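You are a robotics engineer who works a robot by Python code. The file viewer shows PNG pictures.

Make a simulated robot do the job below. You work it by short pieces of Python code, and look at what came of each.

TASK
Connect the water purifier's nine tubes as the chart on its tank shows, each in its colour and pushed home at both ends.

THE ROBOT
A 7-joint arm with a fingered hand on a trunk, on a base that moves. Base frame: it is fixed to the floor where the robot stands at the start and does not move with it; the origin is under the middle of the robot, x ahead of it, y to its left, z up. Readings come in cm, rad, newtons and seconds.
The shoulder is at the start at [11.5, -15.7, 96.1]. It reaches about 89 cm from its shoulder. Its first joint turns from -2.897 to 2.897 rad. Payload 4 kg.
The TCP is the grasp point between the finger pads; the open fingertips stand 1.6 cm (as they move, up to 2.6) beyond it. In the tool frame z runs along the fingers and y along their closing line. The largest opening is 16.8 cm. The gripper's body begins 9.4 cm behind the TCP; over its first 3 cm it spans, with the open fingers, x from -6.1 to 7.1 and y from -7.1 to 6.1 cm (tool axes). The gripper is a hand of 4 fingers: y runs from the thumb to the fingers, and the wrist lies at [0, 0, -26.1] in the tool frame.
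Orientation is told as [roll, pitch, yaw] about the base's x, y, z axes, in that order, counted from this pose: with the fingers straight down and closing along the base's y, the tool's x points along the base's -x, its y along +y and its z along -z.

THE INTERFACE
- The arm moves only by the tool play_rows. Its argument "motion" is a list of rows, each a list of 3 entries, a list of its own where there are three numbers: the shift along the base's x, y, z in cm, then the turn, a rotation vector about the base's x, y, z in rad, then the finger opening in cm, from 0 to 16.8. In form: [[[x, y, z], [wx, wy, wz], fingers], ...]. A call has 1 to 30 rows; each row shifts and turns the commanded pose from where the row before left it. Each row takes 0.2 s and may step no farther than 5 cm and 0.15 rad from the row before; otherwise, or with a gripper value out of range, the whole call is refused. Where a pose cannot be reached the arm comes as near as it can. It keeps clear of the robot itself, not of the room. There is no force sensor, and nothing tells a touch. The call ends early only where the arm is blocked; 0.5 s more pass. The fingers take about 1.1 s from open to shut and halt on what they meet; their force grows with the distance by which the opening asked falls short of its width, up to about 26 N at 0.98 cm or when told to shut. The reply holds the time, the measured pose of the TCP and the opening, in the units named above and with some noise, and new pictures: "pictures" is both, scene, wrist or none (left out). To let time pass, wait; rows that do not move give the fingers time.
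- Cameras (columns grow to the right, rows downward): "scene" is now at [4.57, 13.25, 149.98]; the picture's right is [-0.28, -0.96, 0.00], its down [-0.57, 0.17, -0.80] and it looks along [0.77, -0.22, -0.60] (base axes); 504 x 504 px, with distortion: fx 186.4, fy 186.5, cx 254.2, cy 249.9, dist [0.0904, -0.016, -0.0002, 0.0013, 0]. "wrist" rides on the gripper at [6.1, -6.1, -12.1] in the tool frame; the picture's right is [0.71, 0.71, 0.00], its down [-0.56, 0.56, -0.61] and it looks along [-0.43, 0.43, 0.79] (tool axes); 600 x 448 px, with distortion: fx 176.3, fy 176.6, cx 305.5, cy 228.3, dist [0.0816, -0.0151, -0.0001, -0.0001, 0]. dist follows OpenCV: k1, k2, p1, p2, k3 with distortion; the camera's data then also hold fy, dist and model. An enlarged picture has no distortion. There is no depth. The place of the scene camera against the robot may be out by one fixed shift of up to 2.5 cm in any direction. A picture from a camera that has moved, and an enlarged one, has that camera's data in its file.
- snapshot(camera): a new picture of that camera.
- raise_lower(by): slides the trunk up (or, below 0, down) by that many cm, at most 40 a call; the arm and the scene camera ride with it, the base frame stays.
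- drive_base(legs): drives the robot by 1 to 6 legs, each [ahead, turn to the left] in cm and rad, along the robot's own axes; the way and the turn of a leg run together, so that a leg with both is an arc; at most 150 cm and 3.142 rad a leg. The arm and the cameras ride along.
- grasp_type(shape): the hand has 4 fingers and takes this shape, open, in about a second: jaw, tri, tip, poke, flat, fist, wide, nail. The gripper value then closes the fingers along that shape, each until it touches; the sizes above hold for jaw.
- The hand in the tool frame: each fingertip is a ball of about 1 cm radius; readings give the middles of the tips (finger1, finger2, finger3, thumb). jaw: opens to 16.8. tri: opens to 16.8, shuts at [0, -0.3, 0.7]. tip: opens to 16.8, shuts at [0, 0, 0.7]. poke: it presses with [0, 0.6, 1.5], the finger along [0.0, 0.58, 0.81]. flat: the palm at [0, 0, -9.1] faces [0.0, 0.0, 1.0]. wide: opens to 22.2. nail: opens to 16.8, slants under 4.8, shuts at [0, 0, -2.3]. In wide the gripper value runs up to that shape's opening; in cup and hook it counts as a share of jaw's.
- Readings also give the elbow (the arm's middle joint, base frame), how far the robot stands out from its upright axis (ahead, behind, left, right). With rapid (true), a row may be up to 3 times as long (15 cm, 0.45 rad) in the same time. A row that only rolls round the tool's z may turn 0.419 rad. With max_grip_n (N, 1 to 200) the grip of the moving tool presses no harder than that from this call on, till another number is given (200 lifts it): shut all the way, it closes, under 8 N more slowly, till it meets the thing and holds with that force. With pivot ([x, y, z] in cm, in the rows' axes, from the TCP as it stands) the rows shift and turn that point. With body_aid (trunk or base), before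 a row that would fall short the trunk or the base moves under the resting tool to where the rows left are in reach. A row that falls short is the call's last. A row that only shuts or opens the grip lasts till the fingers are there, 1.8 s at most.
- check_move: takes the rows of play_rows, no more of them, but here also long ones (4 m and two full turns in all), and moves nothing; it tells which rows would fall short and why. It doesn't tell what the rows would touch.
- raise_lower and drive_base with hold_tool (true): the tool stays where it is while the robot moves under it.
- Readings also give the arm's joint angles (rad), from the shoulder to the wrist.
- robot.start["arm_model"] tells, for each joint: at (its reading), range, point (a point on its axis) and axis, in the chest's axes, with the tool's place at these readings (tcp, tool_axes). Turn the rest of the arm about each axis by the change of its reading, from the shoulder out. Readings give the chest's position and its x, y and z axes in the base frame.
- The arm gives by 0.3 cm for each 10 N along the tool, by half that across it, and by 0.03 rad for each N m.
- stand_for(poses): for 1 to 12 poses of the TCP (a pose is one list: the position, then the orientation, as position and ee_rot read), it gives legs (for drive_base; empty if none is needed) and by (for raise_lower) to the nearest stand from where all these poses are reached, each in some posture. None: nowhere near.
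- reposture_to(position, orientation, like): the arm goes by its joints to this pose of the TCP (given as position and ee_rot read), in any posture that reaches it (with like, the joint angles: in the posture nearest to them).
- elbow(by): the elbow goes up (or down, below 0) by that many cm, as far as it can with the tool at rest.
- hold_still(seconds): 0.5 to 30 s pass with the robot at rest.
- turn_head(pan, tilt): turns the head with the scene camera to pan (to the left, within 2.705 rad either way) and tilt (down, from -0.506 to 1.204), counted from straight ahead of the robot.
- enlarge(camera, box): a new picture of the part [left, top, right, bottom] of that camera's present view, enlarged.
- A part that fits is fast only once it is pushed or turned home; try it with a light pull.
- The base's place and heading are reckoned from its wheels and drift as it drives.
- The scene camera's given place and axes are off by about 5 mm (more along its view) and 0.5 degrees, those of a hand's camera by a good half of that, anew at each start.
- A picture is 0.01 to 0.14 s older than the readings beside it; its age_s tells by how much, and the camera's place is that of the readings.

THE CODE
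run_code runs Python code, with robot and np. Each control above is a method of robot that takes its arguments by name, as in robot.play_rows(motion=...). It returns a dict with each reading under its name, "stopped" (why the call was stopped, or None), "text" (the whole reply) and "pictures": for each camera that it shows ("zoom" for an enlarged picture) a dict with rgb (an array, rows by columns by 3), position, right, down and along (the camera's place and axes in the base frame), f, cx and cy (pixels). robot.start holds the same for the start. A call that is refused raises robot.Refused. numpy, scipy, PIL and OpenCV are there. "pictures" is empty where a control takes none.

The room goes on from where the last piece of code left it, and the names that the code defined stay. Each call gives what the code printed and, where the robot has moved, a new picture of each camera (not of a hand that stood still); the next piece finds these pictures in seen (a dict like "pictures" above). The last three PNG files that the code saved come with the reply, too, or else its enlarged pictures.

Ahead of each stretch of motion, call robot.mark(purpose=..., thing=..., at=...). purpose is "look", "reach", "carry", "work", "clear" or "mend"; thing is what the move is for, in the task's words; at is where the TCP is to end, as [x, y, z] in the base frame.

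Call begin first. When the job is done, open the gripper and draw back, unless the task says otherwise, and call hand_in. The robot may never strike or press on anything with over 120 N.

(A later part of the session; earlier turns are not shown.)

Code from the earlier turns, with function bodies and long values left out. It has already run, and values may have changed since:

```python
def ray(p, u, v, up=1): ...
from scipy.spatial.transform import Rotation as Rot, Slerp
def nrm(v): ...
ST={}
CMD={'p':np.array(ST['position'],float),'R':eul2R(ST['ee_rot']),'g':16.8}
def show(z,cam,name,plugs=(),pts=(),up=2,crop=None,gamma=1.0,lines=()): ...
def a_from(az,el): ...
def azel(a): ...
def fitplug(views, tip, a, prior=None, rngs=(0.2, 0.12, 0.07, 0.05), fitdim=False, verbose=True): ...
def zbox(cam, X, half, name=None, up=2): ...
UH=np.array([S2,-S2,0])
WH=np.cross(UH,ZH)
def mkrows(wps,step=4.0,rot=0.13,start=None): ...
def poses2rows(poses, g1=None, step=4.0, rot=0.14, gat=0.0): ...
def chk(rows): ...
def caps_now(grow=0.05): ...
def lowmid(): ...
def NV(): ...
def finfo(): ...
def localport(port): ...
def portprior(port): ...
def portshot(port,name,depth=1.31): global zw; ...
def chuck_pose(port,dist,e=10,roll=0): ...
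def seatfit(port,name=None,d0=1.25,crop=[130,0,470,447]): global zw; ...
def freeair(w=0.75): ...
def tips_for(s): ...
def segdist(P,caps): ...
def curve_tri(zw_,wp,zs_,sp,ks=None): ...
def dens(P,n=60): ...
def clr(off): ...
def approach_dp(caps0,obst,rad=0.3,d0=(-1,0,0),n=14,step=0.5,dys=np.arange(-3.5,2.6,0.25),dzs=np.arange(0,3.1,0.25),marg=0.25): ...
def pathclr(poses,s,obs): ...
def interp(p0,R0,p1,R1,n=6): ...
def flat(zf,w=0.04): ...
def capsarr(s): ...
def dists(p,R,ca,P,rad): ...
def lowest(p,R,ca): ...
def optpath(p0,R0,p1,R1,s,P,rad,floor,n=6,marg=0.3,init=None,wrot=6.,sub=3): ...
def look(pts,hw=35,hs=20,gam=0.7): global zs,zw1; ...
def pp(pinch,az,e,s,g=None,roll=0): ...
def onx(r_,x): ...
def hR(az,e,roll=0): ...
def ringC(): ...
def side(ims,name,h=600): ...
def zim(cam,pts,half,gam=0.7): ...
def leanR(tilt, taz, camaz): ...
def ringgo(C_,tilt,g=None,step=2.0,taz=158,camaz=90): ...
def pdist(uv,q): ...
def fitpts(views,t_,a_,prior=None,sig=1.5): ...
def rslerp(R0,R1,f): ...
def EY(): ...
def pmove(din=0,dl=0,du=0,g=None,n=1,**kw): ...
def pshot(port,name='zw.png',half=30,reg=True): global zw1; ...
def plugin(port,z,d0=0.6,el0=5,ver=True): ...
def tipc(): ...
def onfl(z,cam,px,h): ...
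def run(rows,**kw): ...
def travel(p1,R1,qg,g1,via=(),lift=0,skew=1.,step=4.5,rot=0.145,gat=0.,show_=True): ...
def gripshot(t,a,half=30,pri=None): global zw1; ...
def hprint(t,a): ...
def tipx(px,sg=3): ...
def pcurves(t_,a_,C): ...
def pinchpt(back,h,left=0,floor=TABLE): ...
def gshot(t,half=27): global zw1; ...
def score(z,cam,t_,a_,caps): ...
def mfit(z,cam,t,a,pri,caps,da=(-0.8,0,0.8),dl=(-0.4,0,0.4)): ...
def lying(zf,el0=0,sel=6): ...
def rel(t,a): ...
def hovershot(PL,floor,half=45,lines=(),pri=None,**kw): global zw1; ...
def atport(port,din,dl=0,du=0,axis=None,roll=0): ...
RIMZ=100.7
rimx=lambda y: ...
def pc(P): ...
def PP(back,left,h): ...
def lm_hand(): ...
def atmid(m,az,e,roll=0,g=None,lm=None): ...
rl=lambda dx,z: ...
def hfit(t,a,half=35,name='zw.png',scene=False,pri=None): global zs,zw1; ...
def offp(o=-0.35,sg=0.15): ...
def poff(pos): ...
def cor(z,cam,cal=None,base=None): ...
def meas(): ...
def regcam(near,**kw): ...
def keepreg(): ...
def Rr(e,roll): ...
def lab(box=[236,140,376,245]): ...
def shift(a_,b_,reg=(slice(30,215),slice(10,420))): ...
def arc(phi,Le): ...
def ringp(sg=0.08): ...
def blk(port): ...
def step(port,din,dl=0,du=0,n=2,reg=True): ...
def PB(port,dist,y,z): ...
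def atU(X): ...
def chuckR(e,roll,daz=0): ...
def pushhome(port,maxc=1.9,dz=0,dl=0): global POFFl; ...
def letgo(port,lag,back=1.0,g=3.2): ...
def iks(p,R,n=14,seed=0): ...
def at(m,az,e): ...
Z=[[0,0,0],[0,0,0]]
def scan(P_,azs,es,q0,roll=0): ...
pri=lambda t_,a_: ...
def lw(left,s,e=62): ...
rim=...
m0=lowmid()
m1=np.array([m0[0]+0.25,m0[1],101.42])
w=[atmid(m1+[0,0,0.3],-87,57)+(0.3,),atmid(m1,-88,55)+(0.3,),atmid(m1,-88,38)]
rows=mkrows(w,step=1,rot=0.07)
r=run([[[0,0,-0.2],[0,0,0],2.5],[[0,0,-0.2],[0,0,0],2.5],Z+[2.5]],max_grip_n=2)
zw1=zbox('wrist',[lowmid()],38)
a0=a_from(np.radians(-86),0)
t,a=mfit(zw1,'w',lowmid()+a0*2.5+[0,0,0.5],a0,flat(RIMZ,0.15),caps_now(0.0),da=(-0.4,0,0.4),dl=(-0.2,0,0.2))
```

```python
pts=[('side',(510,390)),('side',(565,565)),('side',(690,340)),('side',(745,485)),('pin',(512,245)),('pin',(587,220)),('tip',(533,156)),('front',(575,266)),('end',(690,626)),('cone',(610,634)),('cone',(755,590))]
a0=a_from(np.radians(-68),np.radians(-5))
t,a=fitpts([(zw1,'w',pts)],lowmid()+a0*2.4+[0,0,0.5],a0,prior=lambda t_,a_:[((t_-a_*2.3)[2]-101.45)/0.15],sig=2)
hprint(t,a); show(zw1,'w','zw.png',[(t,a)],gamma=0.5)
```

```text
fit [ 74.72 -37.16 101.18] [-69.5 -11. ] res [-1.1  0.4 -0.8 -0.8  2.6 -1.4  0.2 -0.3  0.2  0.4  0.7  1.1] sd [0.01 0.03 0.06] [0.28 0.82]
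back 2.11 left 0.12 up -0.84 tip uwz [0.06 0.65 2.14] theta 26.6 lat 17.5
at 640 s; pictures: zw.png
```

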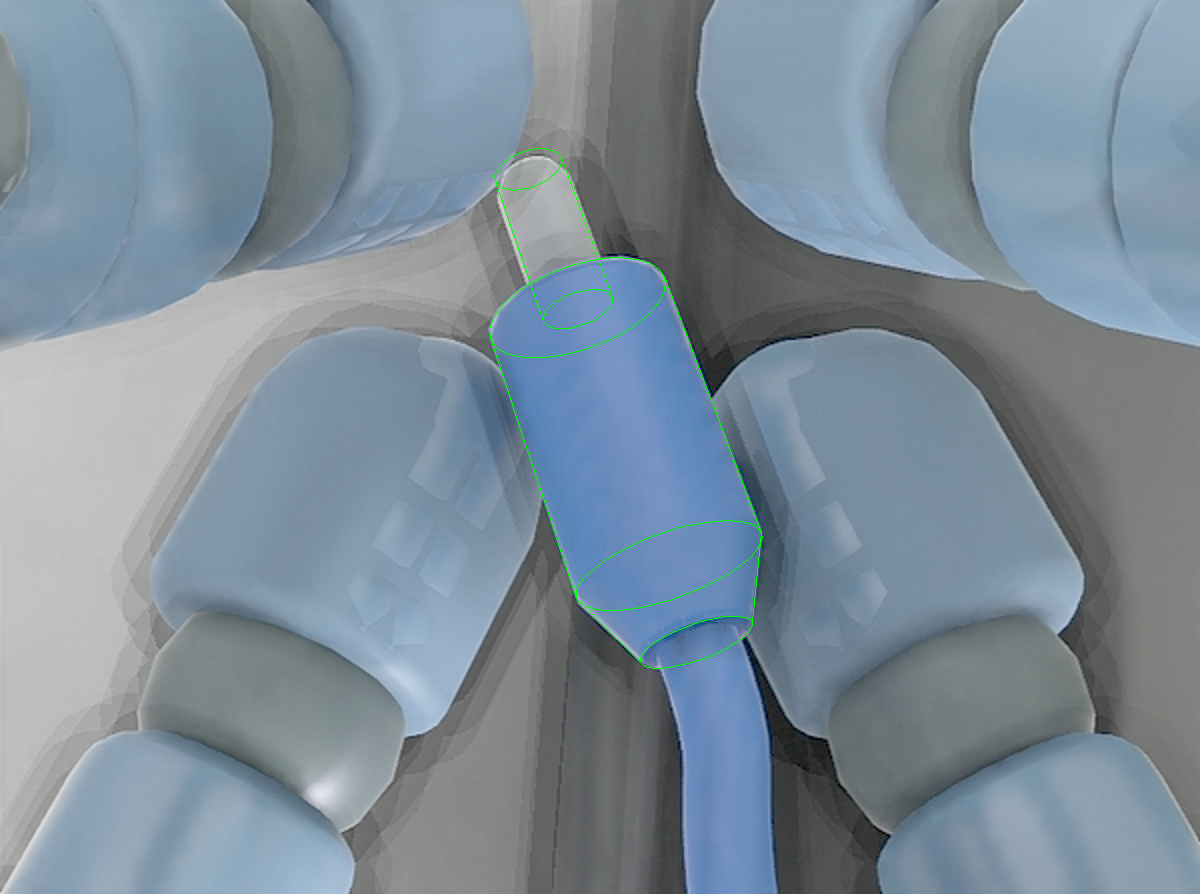

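```python
OFFS=meas()[0]-CMD['p']; m0=lowmid(); ah=nrm(a*[1,1,0])
m1=m0-ah*0.85+[0.1,0,0.1]
rows=mkrows([atmid(m1,-79,38,g=2.5)],step=0.3,rot=0.05)
r=run(rows+[Z+[2.5]],max_grip_n=2); finfo(); print(lowmid())
zw1=zbox('wrist',[lowmid()],38)
t,a=fitplug([(zw1,'w',caps_now(0.0))],t,a,prior=lambda t_,a_:[((t_-a_*2.3)[2]-101.5)/0.08,(a_[2]+0.15)/0.1],rngs=(.35,.2,.1,.06))
hprint(t,a); show(zw1,'w','zw.png',[(t,a)],gamma=0.5)
```

```text
t 641.9 stop None cmd [ 73.94 -34.82 102.08] read-cmd [-0.03  0.1   0.45] g 2.48 q [ 1.13 -1.31  0.71  1.43  1.16  0.53  3.03]
   err [-0.02  0.03  0.48] [-0.   -0.01  0.01]
g 2.48 tips(u,w,z): cam side [ 1.52 -1.58  0.55] [1.59 1.51 0.73] far side [-1.6  -1.47  0.72] [-1.61  1.61  0.68] z world [103.4  100.84 100.86 103.36]
[ 73.94 -34.33 100.85]
fit tip [ 75.31 -37.1  100.98] az,el [-60.4 -13.2] n [33] med 0.84 sd [0.03 0.04 0.09] [0.38 2.85] {}
back 2.97 left 0.16 up -0.82 tip uwz [0.32 0.87 2.98] theta 23.9 lat 17.1
at 642 s; pictures: scene, wrist, zw.png
```

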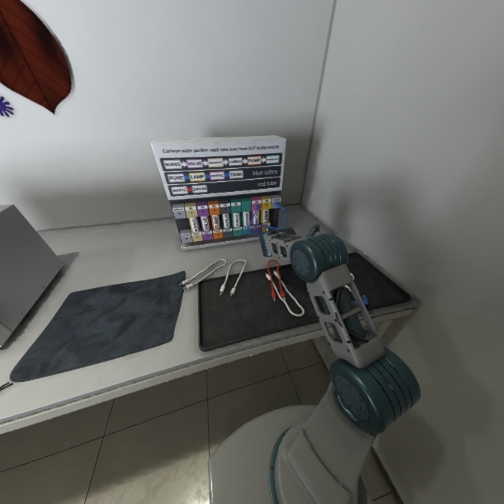

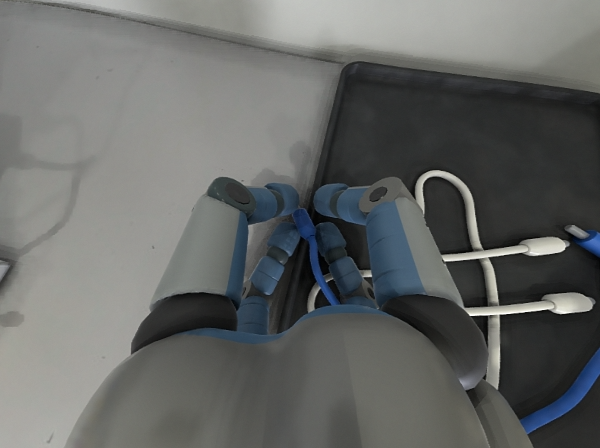

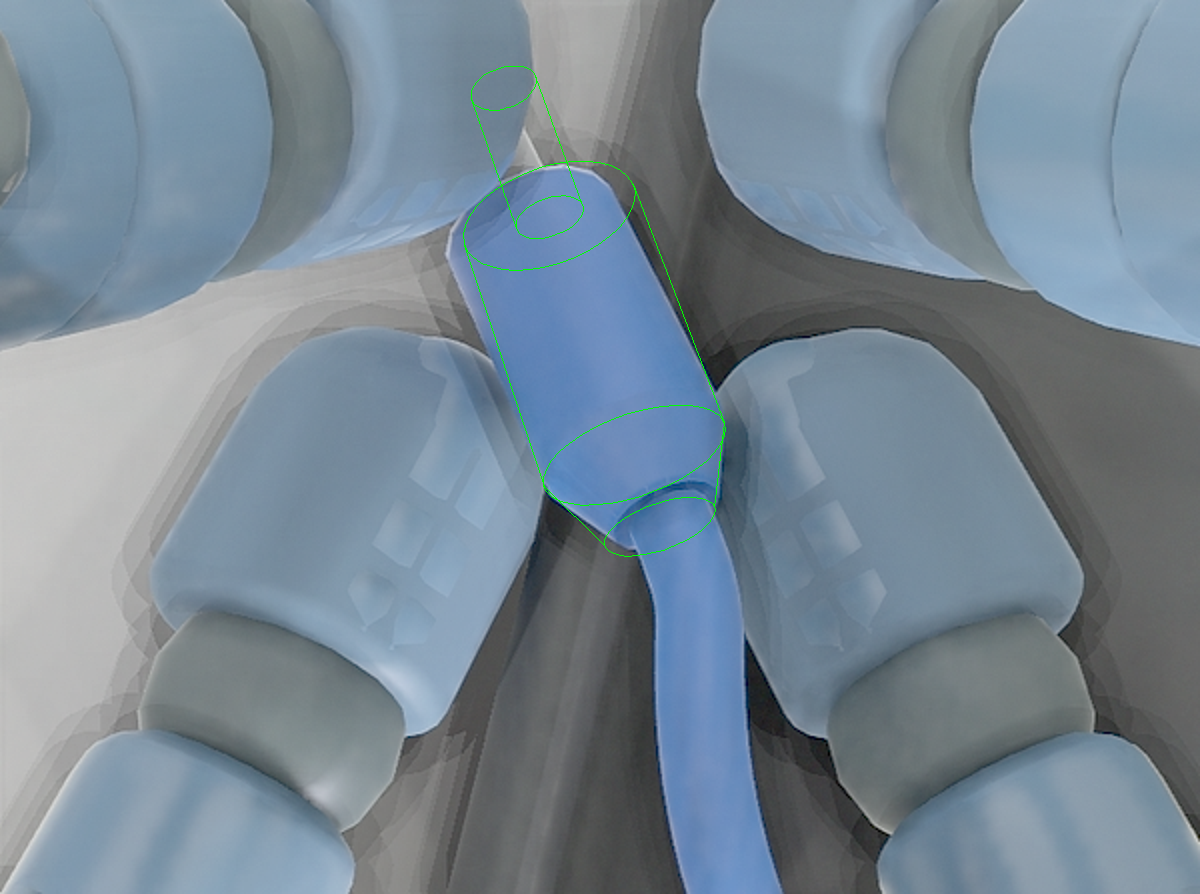

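```python
Ah=a_from(np.radians(-79),0); d=Ah*0.2+[0,0,0.05]
r=run([[(d/2).tolist(),[0,0,0],2.5],[(d/2).tolist(),[0,0,0],2.1],Z+[2.1]],max_grip_n=3); finfo(); print(lowmid())
zw1=zbox('wrist',[lowmid()],38); show(zw1,'w','zw.png',gamma=0.5)
```

```text
t 643.2 stop None cmd [ 73.98 -35.02 102.13] read-cmd [0.06 0.23 0.57] g 2.32 q [ 1.13 -1.3   0.71  1.42  1.15  0.53  3.02]
   err [0.07 0.2  0.47] [-0.   -0.01  0.01]
g 2.32 tips(u,w,z): cam side [ 1.28 -1.32  0.5 ] [1.32 1.3  0.61] far side [-1.32 -1.23  0.47] [-1.25  1.24  0.61] z world [103.3  101.27 101.25 103.28]
[ 74.   -34.46 101.26]
at 643 s; pictures: scene, wrist, zw.png
```

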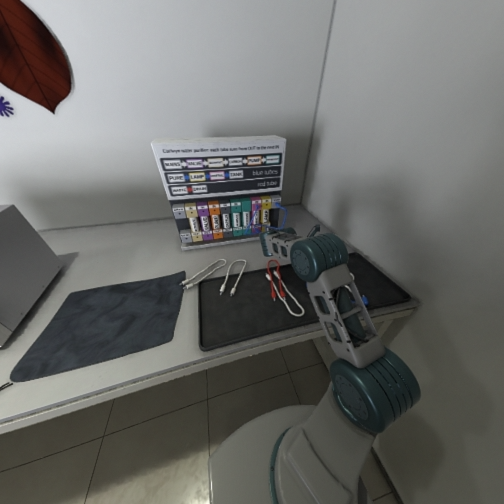

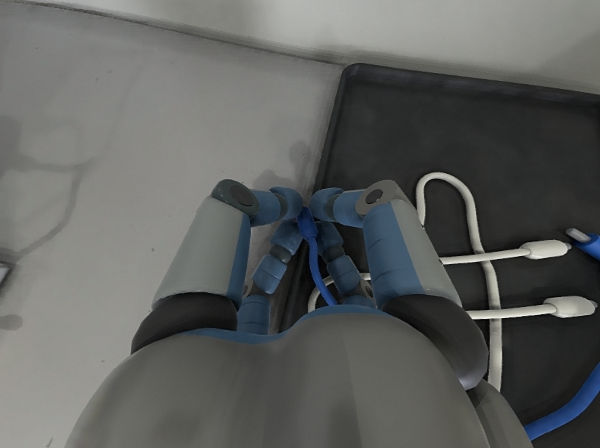

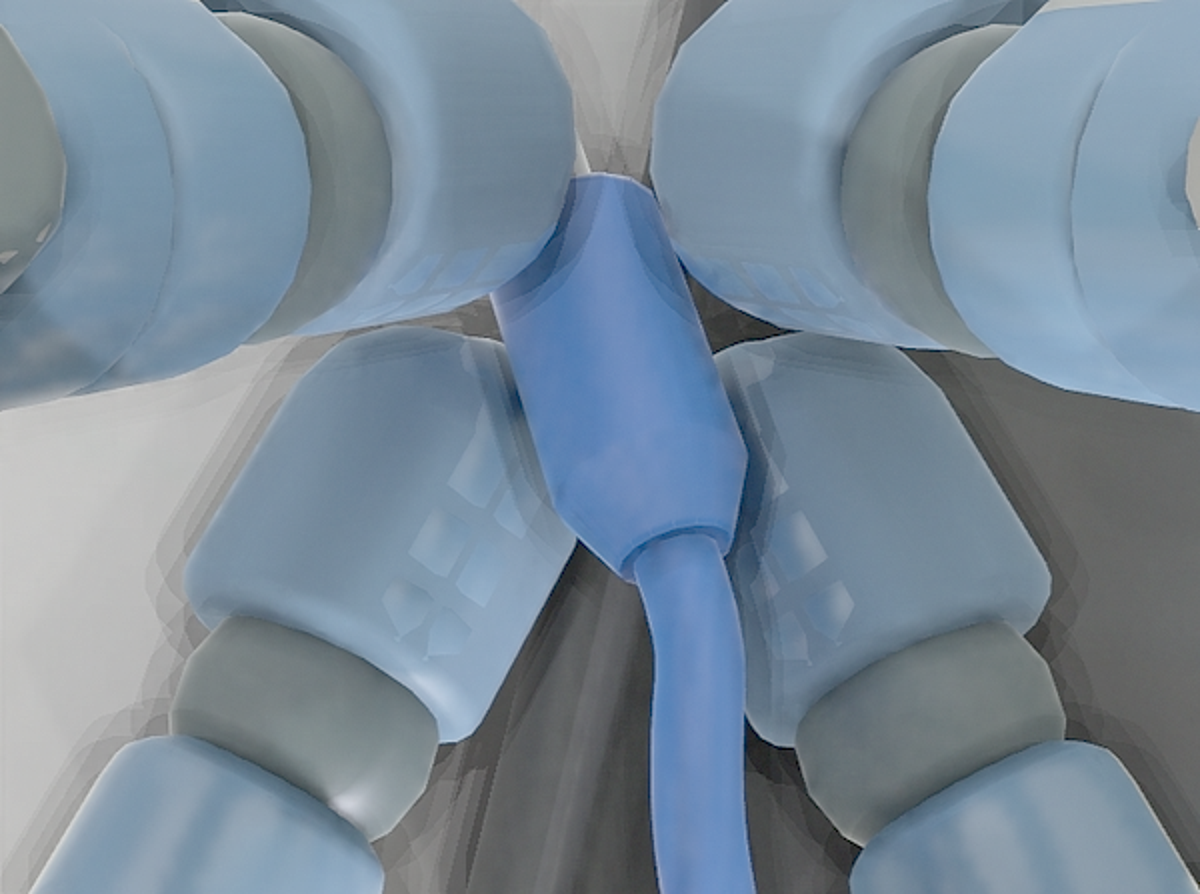

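```python
r=run([Z+[1.5],Z+[1.5]],max_grip_n=6,quiet=True); finfo()
ia=gshot(lowmid(),35); ia.save('a.png')
r=run([Z+[0.7],Z+[0.7]],max_grip_n=14)
finfo(); print(lowmid())
gshot(lowmid(),35)
```

```text
g 2.05 tips(u,w,z): cam side [ 1.04 -1.1   0.36] [1.22 1.22 0.48] far side [-1.1  -1.14  0.42] [-1.07  1.09  0.46] z world [103.2  101.48 101.48 103.29]
t 644.9 stop None cmd [ 73.98 -35.02 102.13] read-cmd [0.06 0.25 0.57] g 1.89 q [ 1.13 -1.3   0.71  1.42  1.15  0.53  3.02]
   err [0.08 0.2  0.47] [-0.   -0.01  0.01]
g 1.89 tips(u,w,z): cam side [ 1.02 -0.92  0.44] [1.05 1.11 0.49] far side [-1.07 -1.1   0.51] [-1.02  0.95  0.6 ] z world [103.14 101.45 101.44 103.14]
[ 73.95 -34.63 101.44]
at 645 s; pictures: scene, wrist, a.png, zw.png
```

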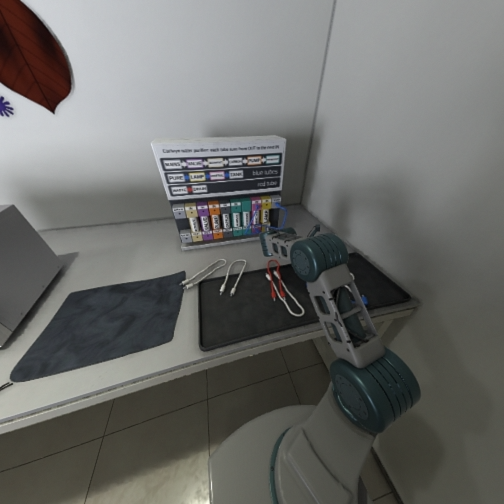

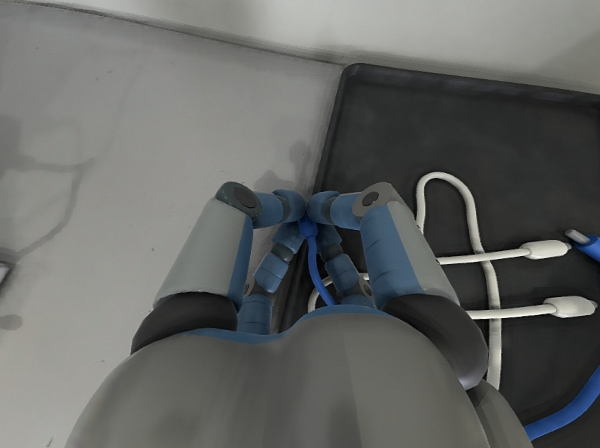

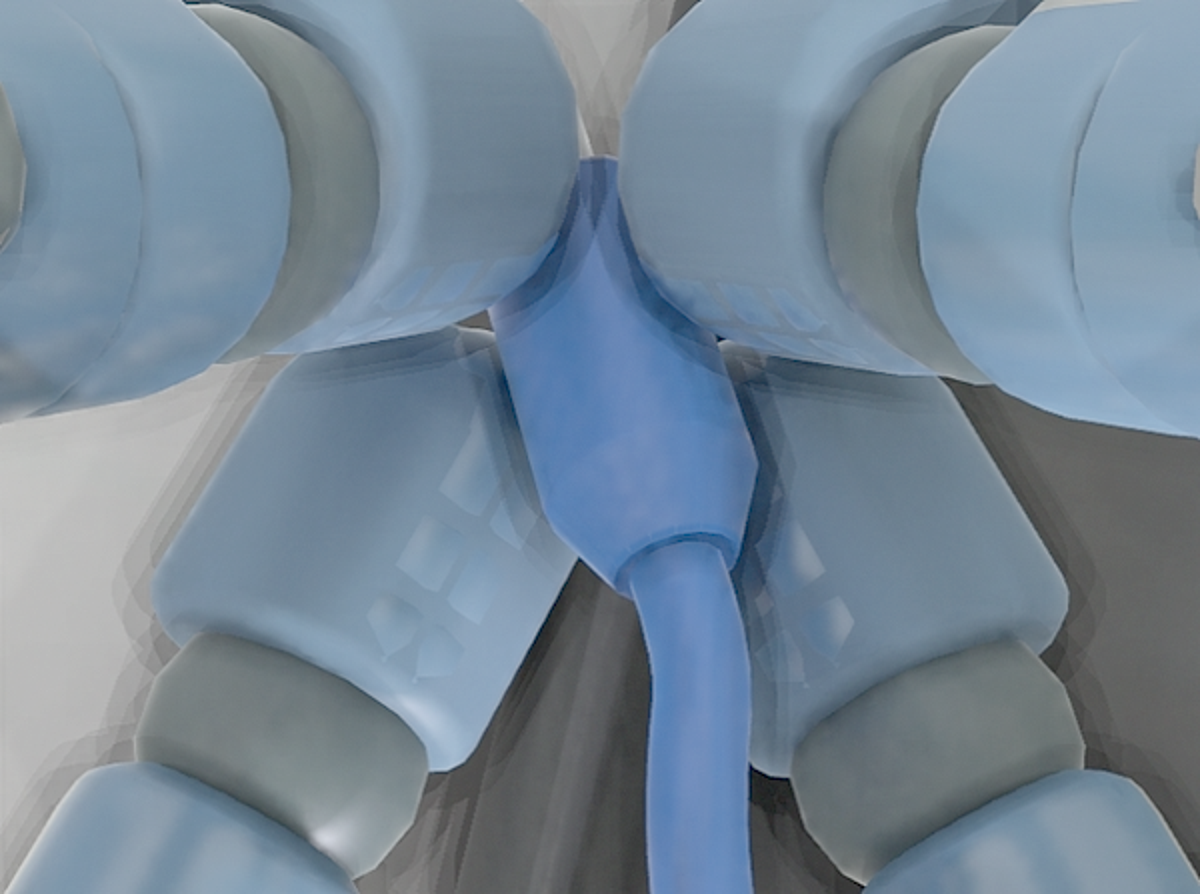

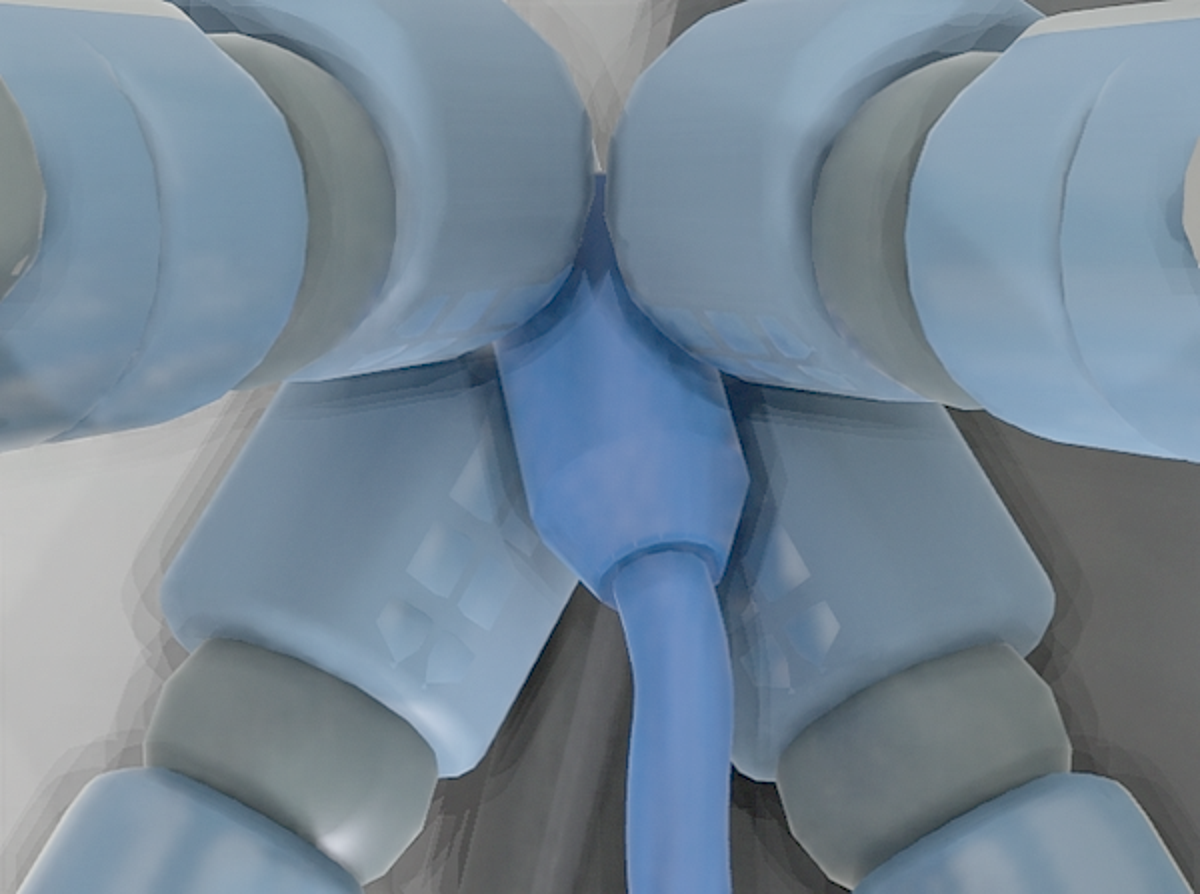

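```python
w=[(CMD['p']+[0,0,2],hR(-78,39),None,1.0),(np.array([73,-33,110.]),hR(-55,35),None),(np.array([72,-30,120.]),hR(-25,25),None)]
rows=mkrows(w,step=3.0,rot=0.12); r=chk(rows)
if 'every row' in r['text']:
    robot.mark(purpose='carry',thing='blue tube',at=w[-1][0].tolist())
    r=run(rows[:2],max_grip_n=14,quiet=True)
    r=run([[a_,b_,0.0] for a_,b_,g_ in rows[2:]],max_grip_n=200); finfo()
    gshot(tipc(),32)
    zs=zbox('scene',[tipc(),[50,-40,100],[55,-20,100]],14); show(zs,'s','zs.png',gamma=0.6)
```

```text
11 rows: every row is in reach
t 648.1 stop None cmd [ 72. -30. 120.] read-cmd [-0.04  0.17  0.41] g 1.93 q [ 1.65 -1.63  0.02  1.88  0.37  0.13  2.48]
   err [0.09 0.04 0.33] [ 0.   -0.    0.01]
g 1.93 tips(u,w,z): cam side [ 0.92 -0.92  0.4 ] [0.95 1.05 0.34] far side [-0.99 -0.89  0.42] [-0.92  0.92  0.41] z world [121.07 119.33 119.41 121.13]
at 649 s; pictures: scene, wrist, zw.png, zs.png
```

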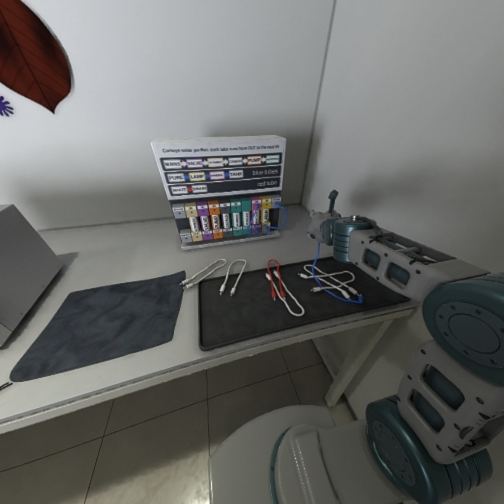

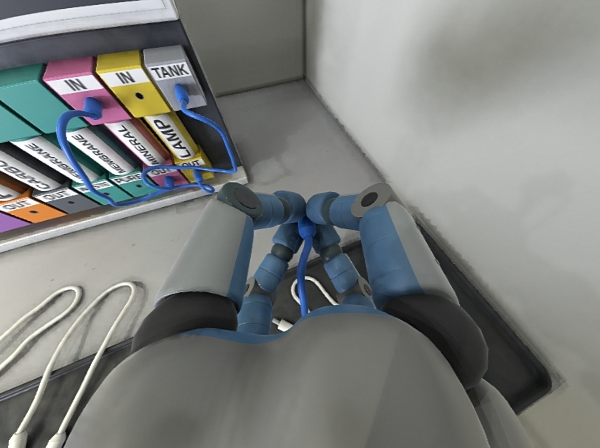

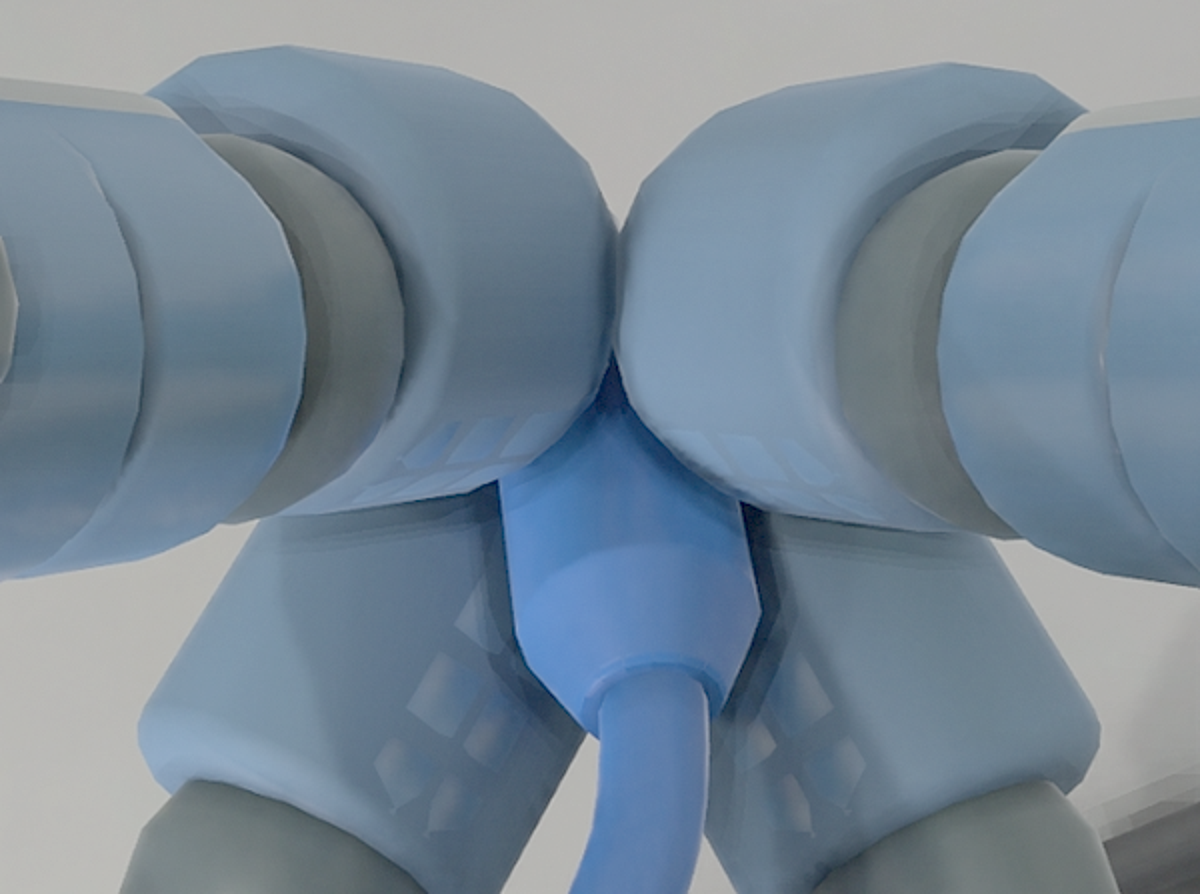

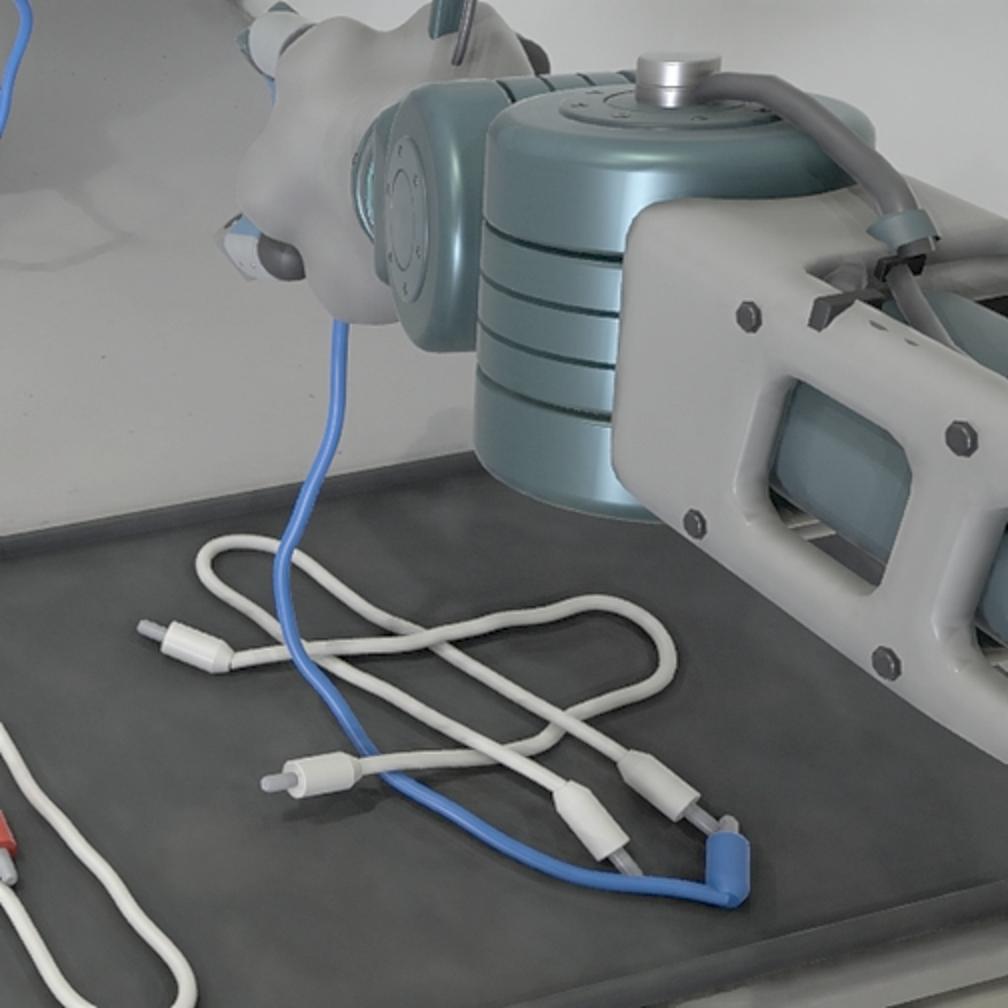

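```python
pts=[('end',(652,653)),('end',(610,665)),('end',(700,661)),('end',(584,705)),('end',(727,695)),('endf',(594,733)),('rear',(630,545)),('rear',(690,553)),('rear',(560,568)),('side',(501,510)),('side',(512,610)),('side',(744,520)),('side',(758,590)),('cone',(550,692)),('cone',(745,658))]
p,R=meas(); a0=nrm(R@(np.array([0,0,1.])+0.2*UH+0.1*WH)); t0=tipc()+a0*2.4
t,a=fitpts([(zw1,'w',pts)],t0,a0,prior=ringp(0.12),sig=2)
h=hprint(t,a); print('ring back',(t-tipc())@a)
show(zw1,'w','zw.png',[(t,a)],gamma=0.5)
```

```text
fit [ 74.3  -30.65 119.44] [-17.4 -16. ] res [-1.2 -1.8 -0.1  1.8  0.3  2.1  0.9  4.1 -0.9  0.7  1.7 -1.7 -0.9  0.4  0.4  0.3  1.1 -0.2] sd [0.04 0.03 0.1 ] [0.41 1.13]
back 2.35 left 0.06 up -0.80 tip uwz [0.19 0.28 2.6 ] theta 8.8 lat 7.0
ring back 2.2284667937697624
at 653 s; pictures: zw.png
```

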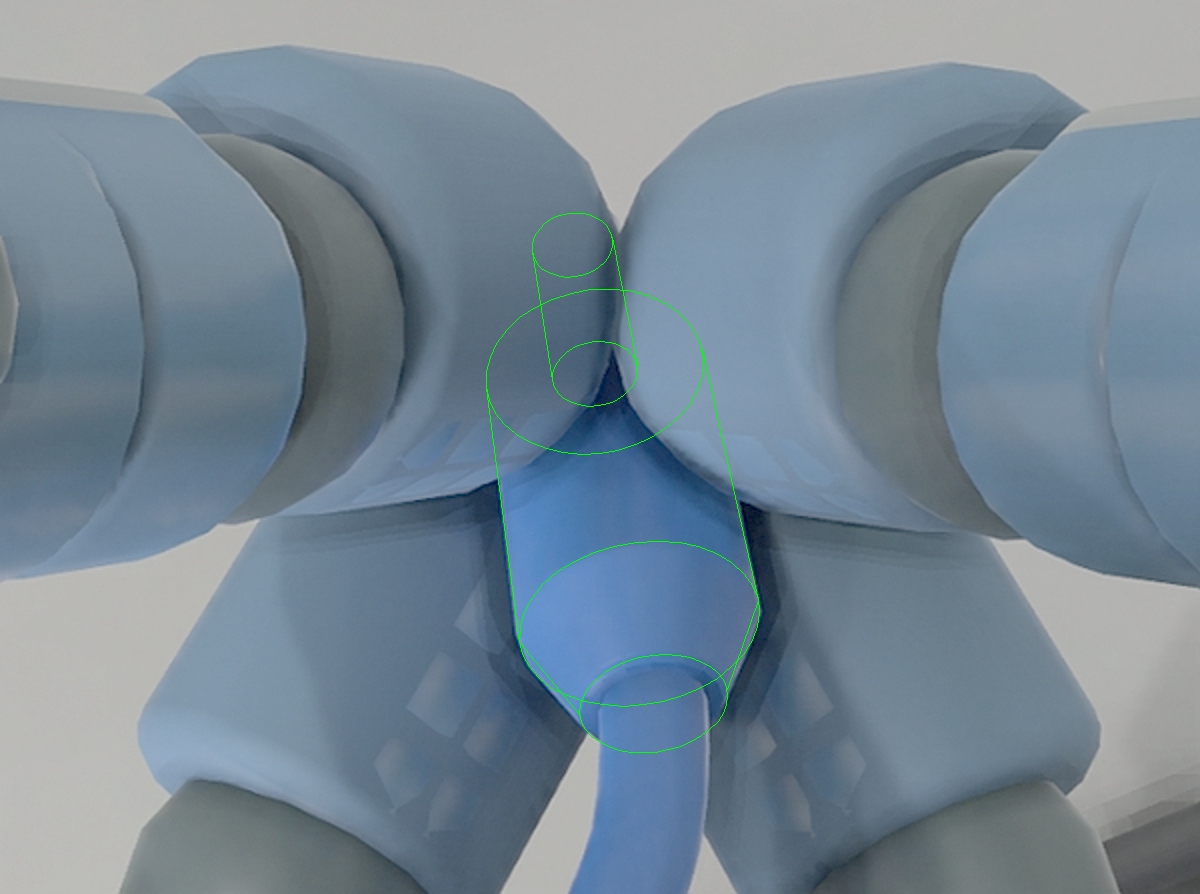

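```python
HAND=h
w=[(np.array([64,-28,132.]),hR(-12,16),None),(np.array([62,-26,143.]),hR(-5,6),None)]
rows=mkrows(w,step=2.6,rot=0.12); r=chk(rows)
if 'every row' in r['text']:
    robot.mark(purpose='carry',thing='blue tube',at=w[-1][0].tolist())
    r=run(rows+[Z+[0.0]]*2,max_grip_n=200); finfo()
    zs=zbox('scene',[[60,-27,120],[50,-40,100],[55,-20,100]],14); show(zs,'s','zs.png',gamma=0.6)
```

```text
11 rows: every row is in reach
t 657.9 stop None cmd [ 62. -26. 143.] read-cmd [0.02 0.11 0.62] g 1.83 q [ 1.87 -1.37 -0.29  1.65 -0.44  0.29  2.44]
   err [ 0.12 -0.04  0.51] [-0.01 -0.    0.01]
g 1.83 tips(u,w,z): cam side [ 0.92 -0.92  0.4 ] [0.97 1.03 0.5 ] far side [-0.99 -0.89  0.42] [-0.96  1.03  0.56] z world [144.38 142.48 142.49 144.41]
at 658 s; pictures: scene, wrist, zs.png
```

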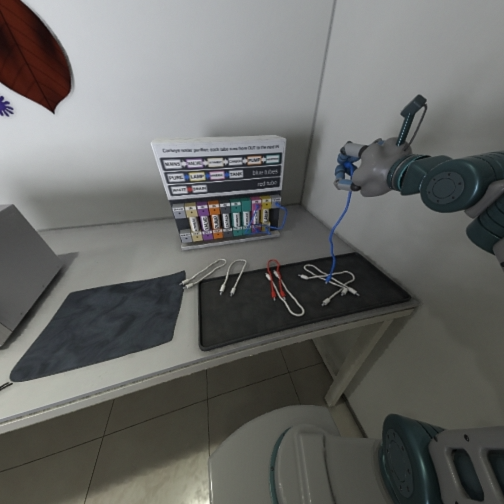

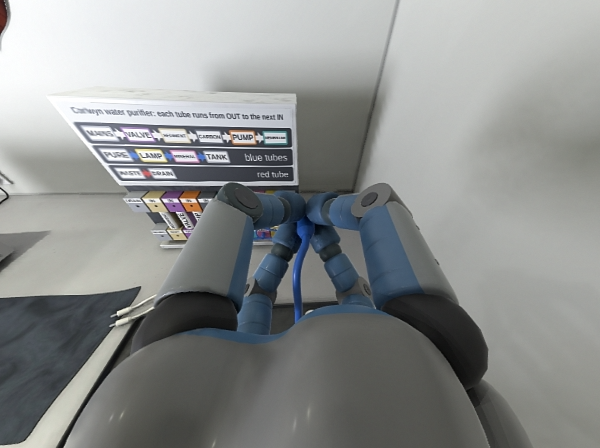

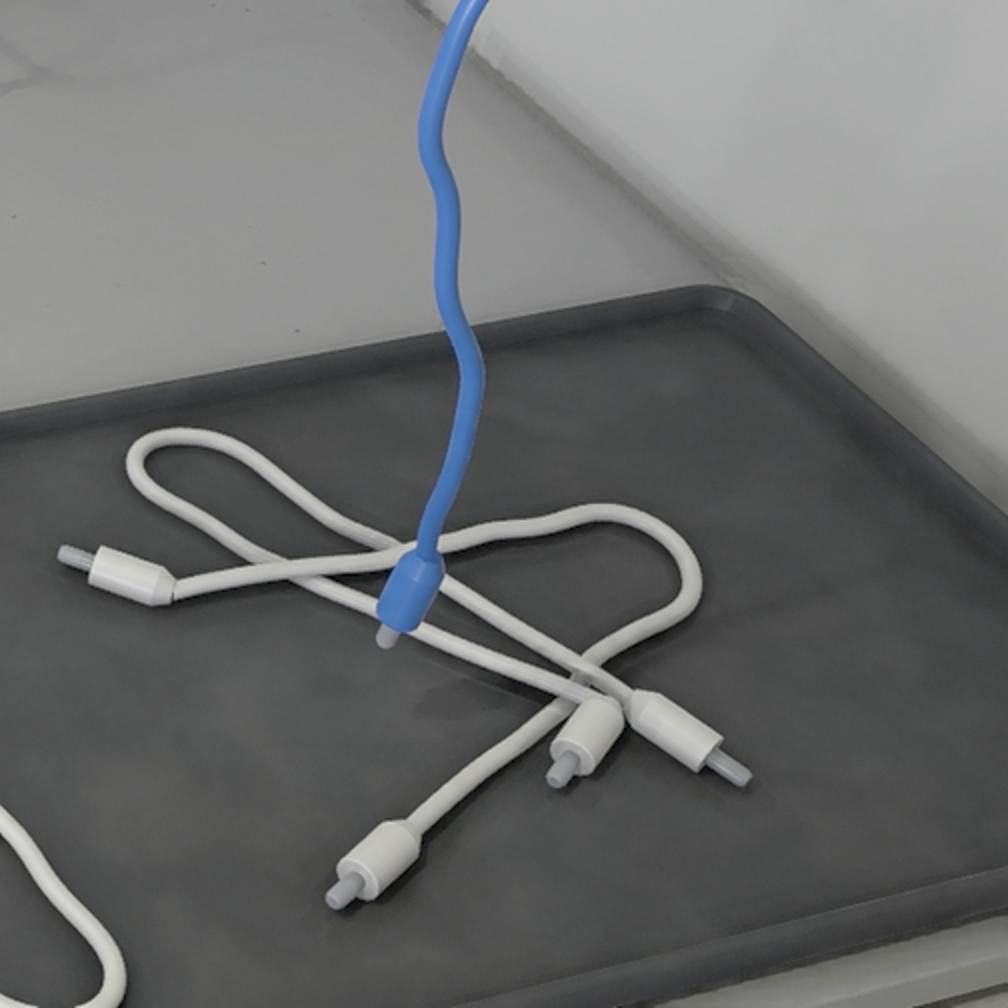

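```python
c=onfl(zs,'s',[(412,590)],105)[0]
zb=zbox('scene',[c],9)
ry=ray(cor(zs,'s'),412,590,2)
for h_ in (102,104,106,108): print(h_,onfl(zs,'s',[(385,640),(430,555)],h_).round(1).tolist())
best=None
for h_ in (102,104,106):
    tt=onfl(zs,'s',[(385,640)],h_)[0]; tl=onfl(zs,'s',[(430,557)],h_+3.8)[0]; a0=nrm(tt-tl)
    t_,a_=fitplug([(zb,'s',())],tt,a0,rngs=(.3,.15,.07),verbose=False); sc=score(zb,'s',t_,a_,())
    print(h_,t_,np.degrees(azel(a_)),sc)
    if best is None or sc>best[0]: best=(sc,t_,a_)
show(zb,'s','a.png',[best[1:]],gamma=0.6); print(meas()[0])
```

```text
102 [[59.0, -29.2, 102.0], [62.0, -33.0, 102.0]]
104 [[57.5, -27.7, 104.0], [60.4, -31.3, 104.0]]
106 [[56.0, -26.2, 106.0], [58.7, -29.7, 106.0]]
108 [[54.4, -24.6, 108.0], [57.1, -28.0, 108.0]]
102 [ 52.44 -22.67 109.39] [122.47 -47.01] 29.517850017216375
104 [ 53.25 -23.42 108.39] [122.68 -46.94] 28.480560752180665
106 [ 53.45 -23.6  108.15] [122.29 -46.86] 28.201377976016555
[ 62.12 -26.05 143.51]
at 663 s; pictures: a.png
```

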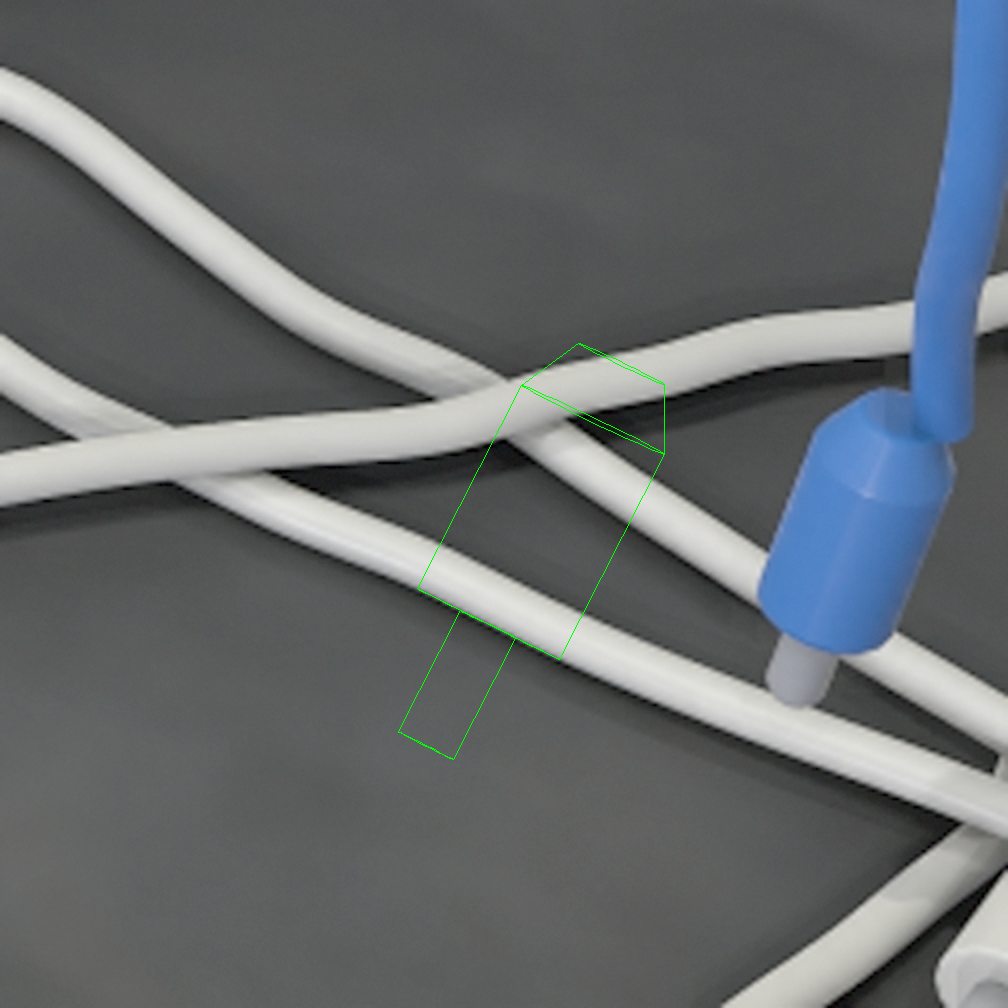

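```python
OFFS=np.array([0,0.1,0.4])
pP,RP,_=atport('T8',-3.0)
from scipy.interpolate import CubicSpline
def spl(P,Rs,n=60):
    P=np.array(P,float); s=np.r_[0,np.cumsum(np.linalg.norm(np.diff(P,axis=0),axis=1))]; si=np.linspace(0,s[-1],n)
    return list(zip(CubicSpline(s,P,bc_type='natural')(si),Slerp(s,Rot.from_matrix(np.array(Rs)))(si).as_matrix()))
poses=spl([CMD['p'],[74,-35,143],[84,-38,140],[85,-29,133],[86,-20,125],pP-NV()*3+[0,0,0.3],pP],[CMD['R'],hR(-5,6),hR(-6,6),hR(-7,8),RP,RP,RP])
rows=poses2rows(poses,0.0,step=2.6); r=chk(rows); print(np.array([p for p,R in poses[::6]]).round(1).tolist())
if 'every row' in r['text']:
    robot.mark(purpose='carry',thing='blue tube',at=pP.tolist())
    r=run(rows+[Z+[0.0]],max_grip_n=200); finfo()
    e=pshot('T8',half=45)
    zs=zbox('scene',[[97,-18,119],[76,-42,100]],14); show(zs,'s','zs.png',gamma=0.6)
```

```text
24 rows: every row is in reach
[[62.0, -26.0, 143.0], [66.3, -29.7, 143.3], [71.3, -33.4, 143.2], [77.4, -36.7, 142.5], [83.0, -38.3, 140.7], [85.3, -35.5, 137.4], [85.1, -29.8, 133.5], [84.8, -24.4, 129.9], [85.8, -20.4, 125.7], [88.6, -18.3, 120.3]]
t 670.7 stop None cmd [ 93.19 -18.17 118.96] read-cmd [-0.    0.21  0.41] g 1.86 q [ 1.3  -1.39  0.49  1.46  0.25 -0.22  2.43]
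   err [0.05 0.19 0.4 ] [-0.   -0.    0.01]
g 1.86 tips(u,w,z): cam side [ 0.92 -0.92  0.4 ] [0.93 0.99 0.43] far side [-0.99 -0.89  0.42] [-0.97  1.04  0.4 ] z world [120.26 118.37 118.35 120.23]
Traceback (most recent call last):
  File "code201", line 6, in pshot
    if reg: regcam(port)
            ~~~~~~^^^^^^
  File "code271", line 16, in regcam
    return _regcam(near,**kw)
  File "code72", line 21, in regcam
    z=zbox('wrist',[GP[n]],max(rad,25)); k=len(OBS); h=findholes(z,'w',add=True,verbose=False)
                                                       ~~~~~~~~~^^^^^^^^^^^^^^^^^^^^^^^^^^^^^^
  File "code19", line 27, in findholes
    for n,X in grid(G).items():
               ~~~~^^^
TypeError: 'list' object is not callable
at 671 s; pictures: scene, wrist, 2853_zoom.png
```

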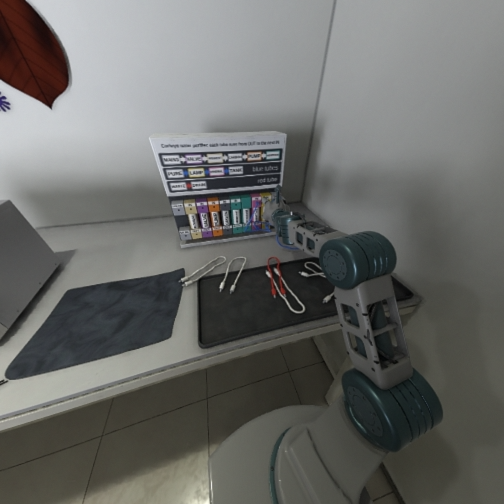

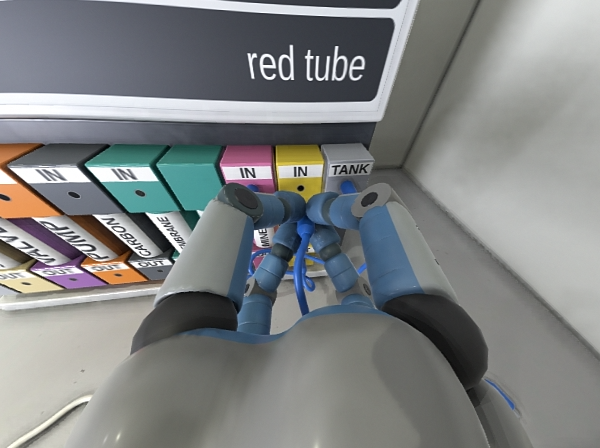

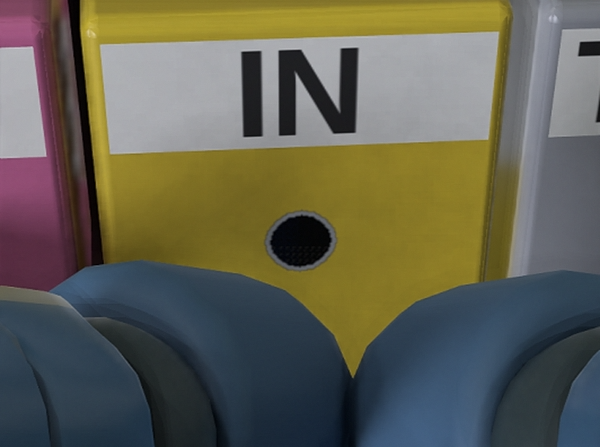

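```python
import linecache,re,ast
defs={}
for k in sorted([k for k in linecache.cache if re.fullmatch(r'code\d+',k)],key=lambda s:int(s[4:])):
    src=''.join(linecache.cache[k][2])
    try: tr=ast.parse(src)
    except Exception: continue
    for n in tr.body:
        if isinstance(n,ast.FunctionDef): defs[n.name]=(k,ast.get_source_segment(src,n))
bad=[n for n in defs if not callable(globals().get(n))]; print(bad)
for n in bad: print(defs[n])
```

```text
['grid']
('code19', "def grid(g):\n    ey=np.array([np.sin(g[3]),-np.cos(g[3]),0]); P={}\n    for i in range(10):\n        P[f'B{i}']=g[:3]+ey*5.0*i; P[f'T{i}']=P[f'B{i}']+[0,0,13.]\n    del P['B9'],P['T6']; return P")
at 671 s; pictures: none, as the robot has not moved
```

```python
exec(defs['grid'][1])
print(sorted(defs))
e=pshot('T8',half=45)
zs=zbox('scene',[[97,-18,119],[76,-42,100]],14); show(zs,'s','zs.png',gamma=0.6)
print(ST['trunk travel left (down, up)'])
```

```text
['EY', 'FK', 'IK', 'NV', 'PB', 'PP', 'R2eul', 'Rr', 'S', 'W', 'a_from', 'addhole', 'addobs', 'addplug', 'approach_dp', 'arc', 'at', 'atU', 'atmid', 'atport', 'azel', 'ba', 'basis', 'besti', 'blk', 'caps_now', 'capsarr', 'capsule_hit', 'chestT', 'chk', 'chuckR', 'chuck_pose', 'clr', 'contour', 'cor', 'curve_tri', 'dens', 'dists', 'edge_meas', 'eul2R', 'findholes', 'finfo', 'fitplug', 'fitpts', 'fk', 'flat', 'freeair', 'go', 'grid', 'gripshot', 'gshot', 'hR', 'handcaps', 'hfit', 'holefit', 'hover_pose', 'hovershot', 'hp', 'hprint', 'ik', 'iks', 'inhand', 'init1', 'init2', 'interp', 'jposes', 'keepreg', 'lab', 'leanR', 'letgo', 'lm_hand', 'localport', 'look', 'look_hand', 'lowest', 'lowmid', 'lw', 'lying', 'meas', 'meta', 'mfit', 'mkrows', 'nrm', 'offp', 'onfl', 'onfloor', 'onplane', 'onx', 'onz', 'op', 'optpath', 'outhand', 'pathclr', 'pc', 'pcurves',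 'pdist', 'pinchpt', 'play', 'plen', 'plug_curves', 'plug_inside', 'plugin', 'pmove', 'poff', 'portplug', 'portprior', 'portshot', 'pose_for', 'poses2rows', 'pp', 'proj', 'pshot', 'pushhome', 'px_init', 'qnow', 'ray', 'regcam', 'rel', 'ringC', 'ringgo', 'ringp', 'rslerp', 'run', 'rv', 'save', 'scan', 'score', 'seatfit', 'segdist', 'shift', 'shot', 'show', 'side', 'spl', 'status', 'step', 'sync', 'tcpP', 'tcp_for', 'tipc', 'tiperr', 'tips_for', 'tipx', 'toolR', 'toolray', 'travel', 'tri', 'upd', 'zbox', 'zim', 'zoom']
reg ['T8', 'T5', 'T4', 'B3', 'B2', 'B1'] [ 0.08 -0.07  0.09] sd [0.02 0.01 0.02] rms 0.48
tip-port [-2.9   0.05  0.12]
[-59.0, 0.0]
at 676 s; pictures: zw.png, zs.png
```

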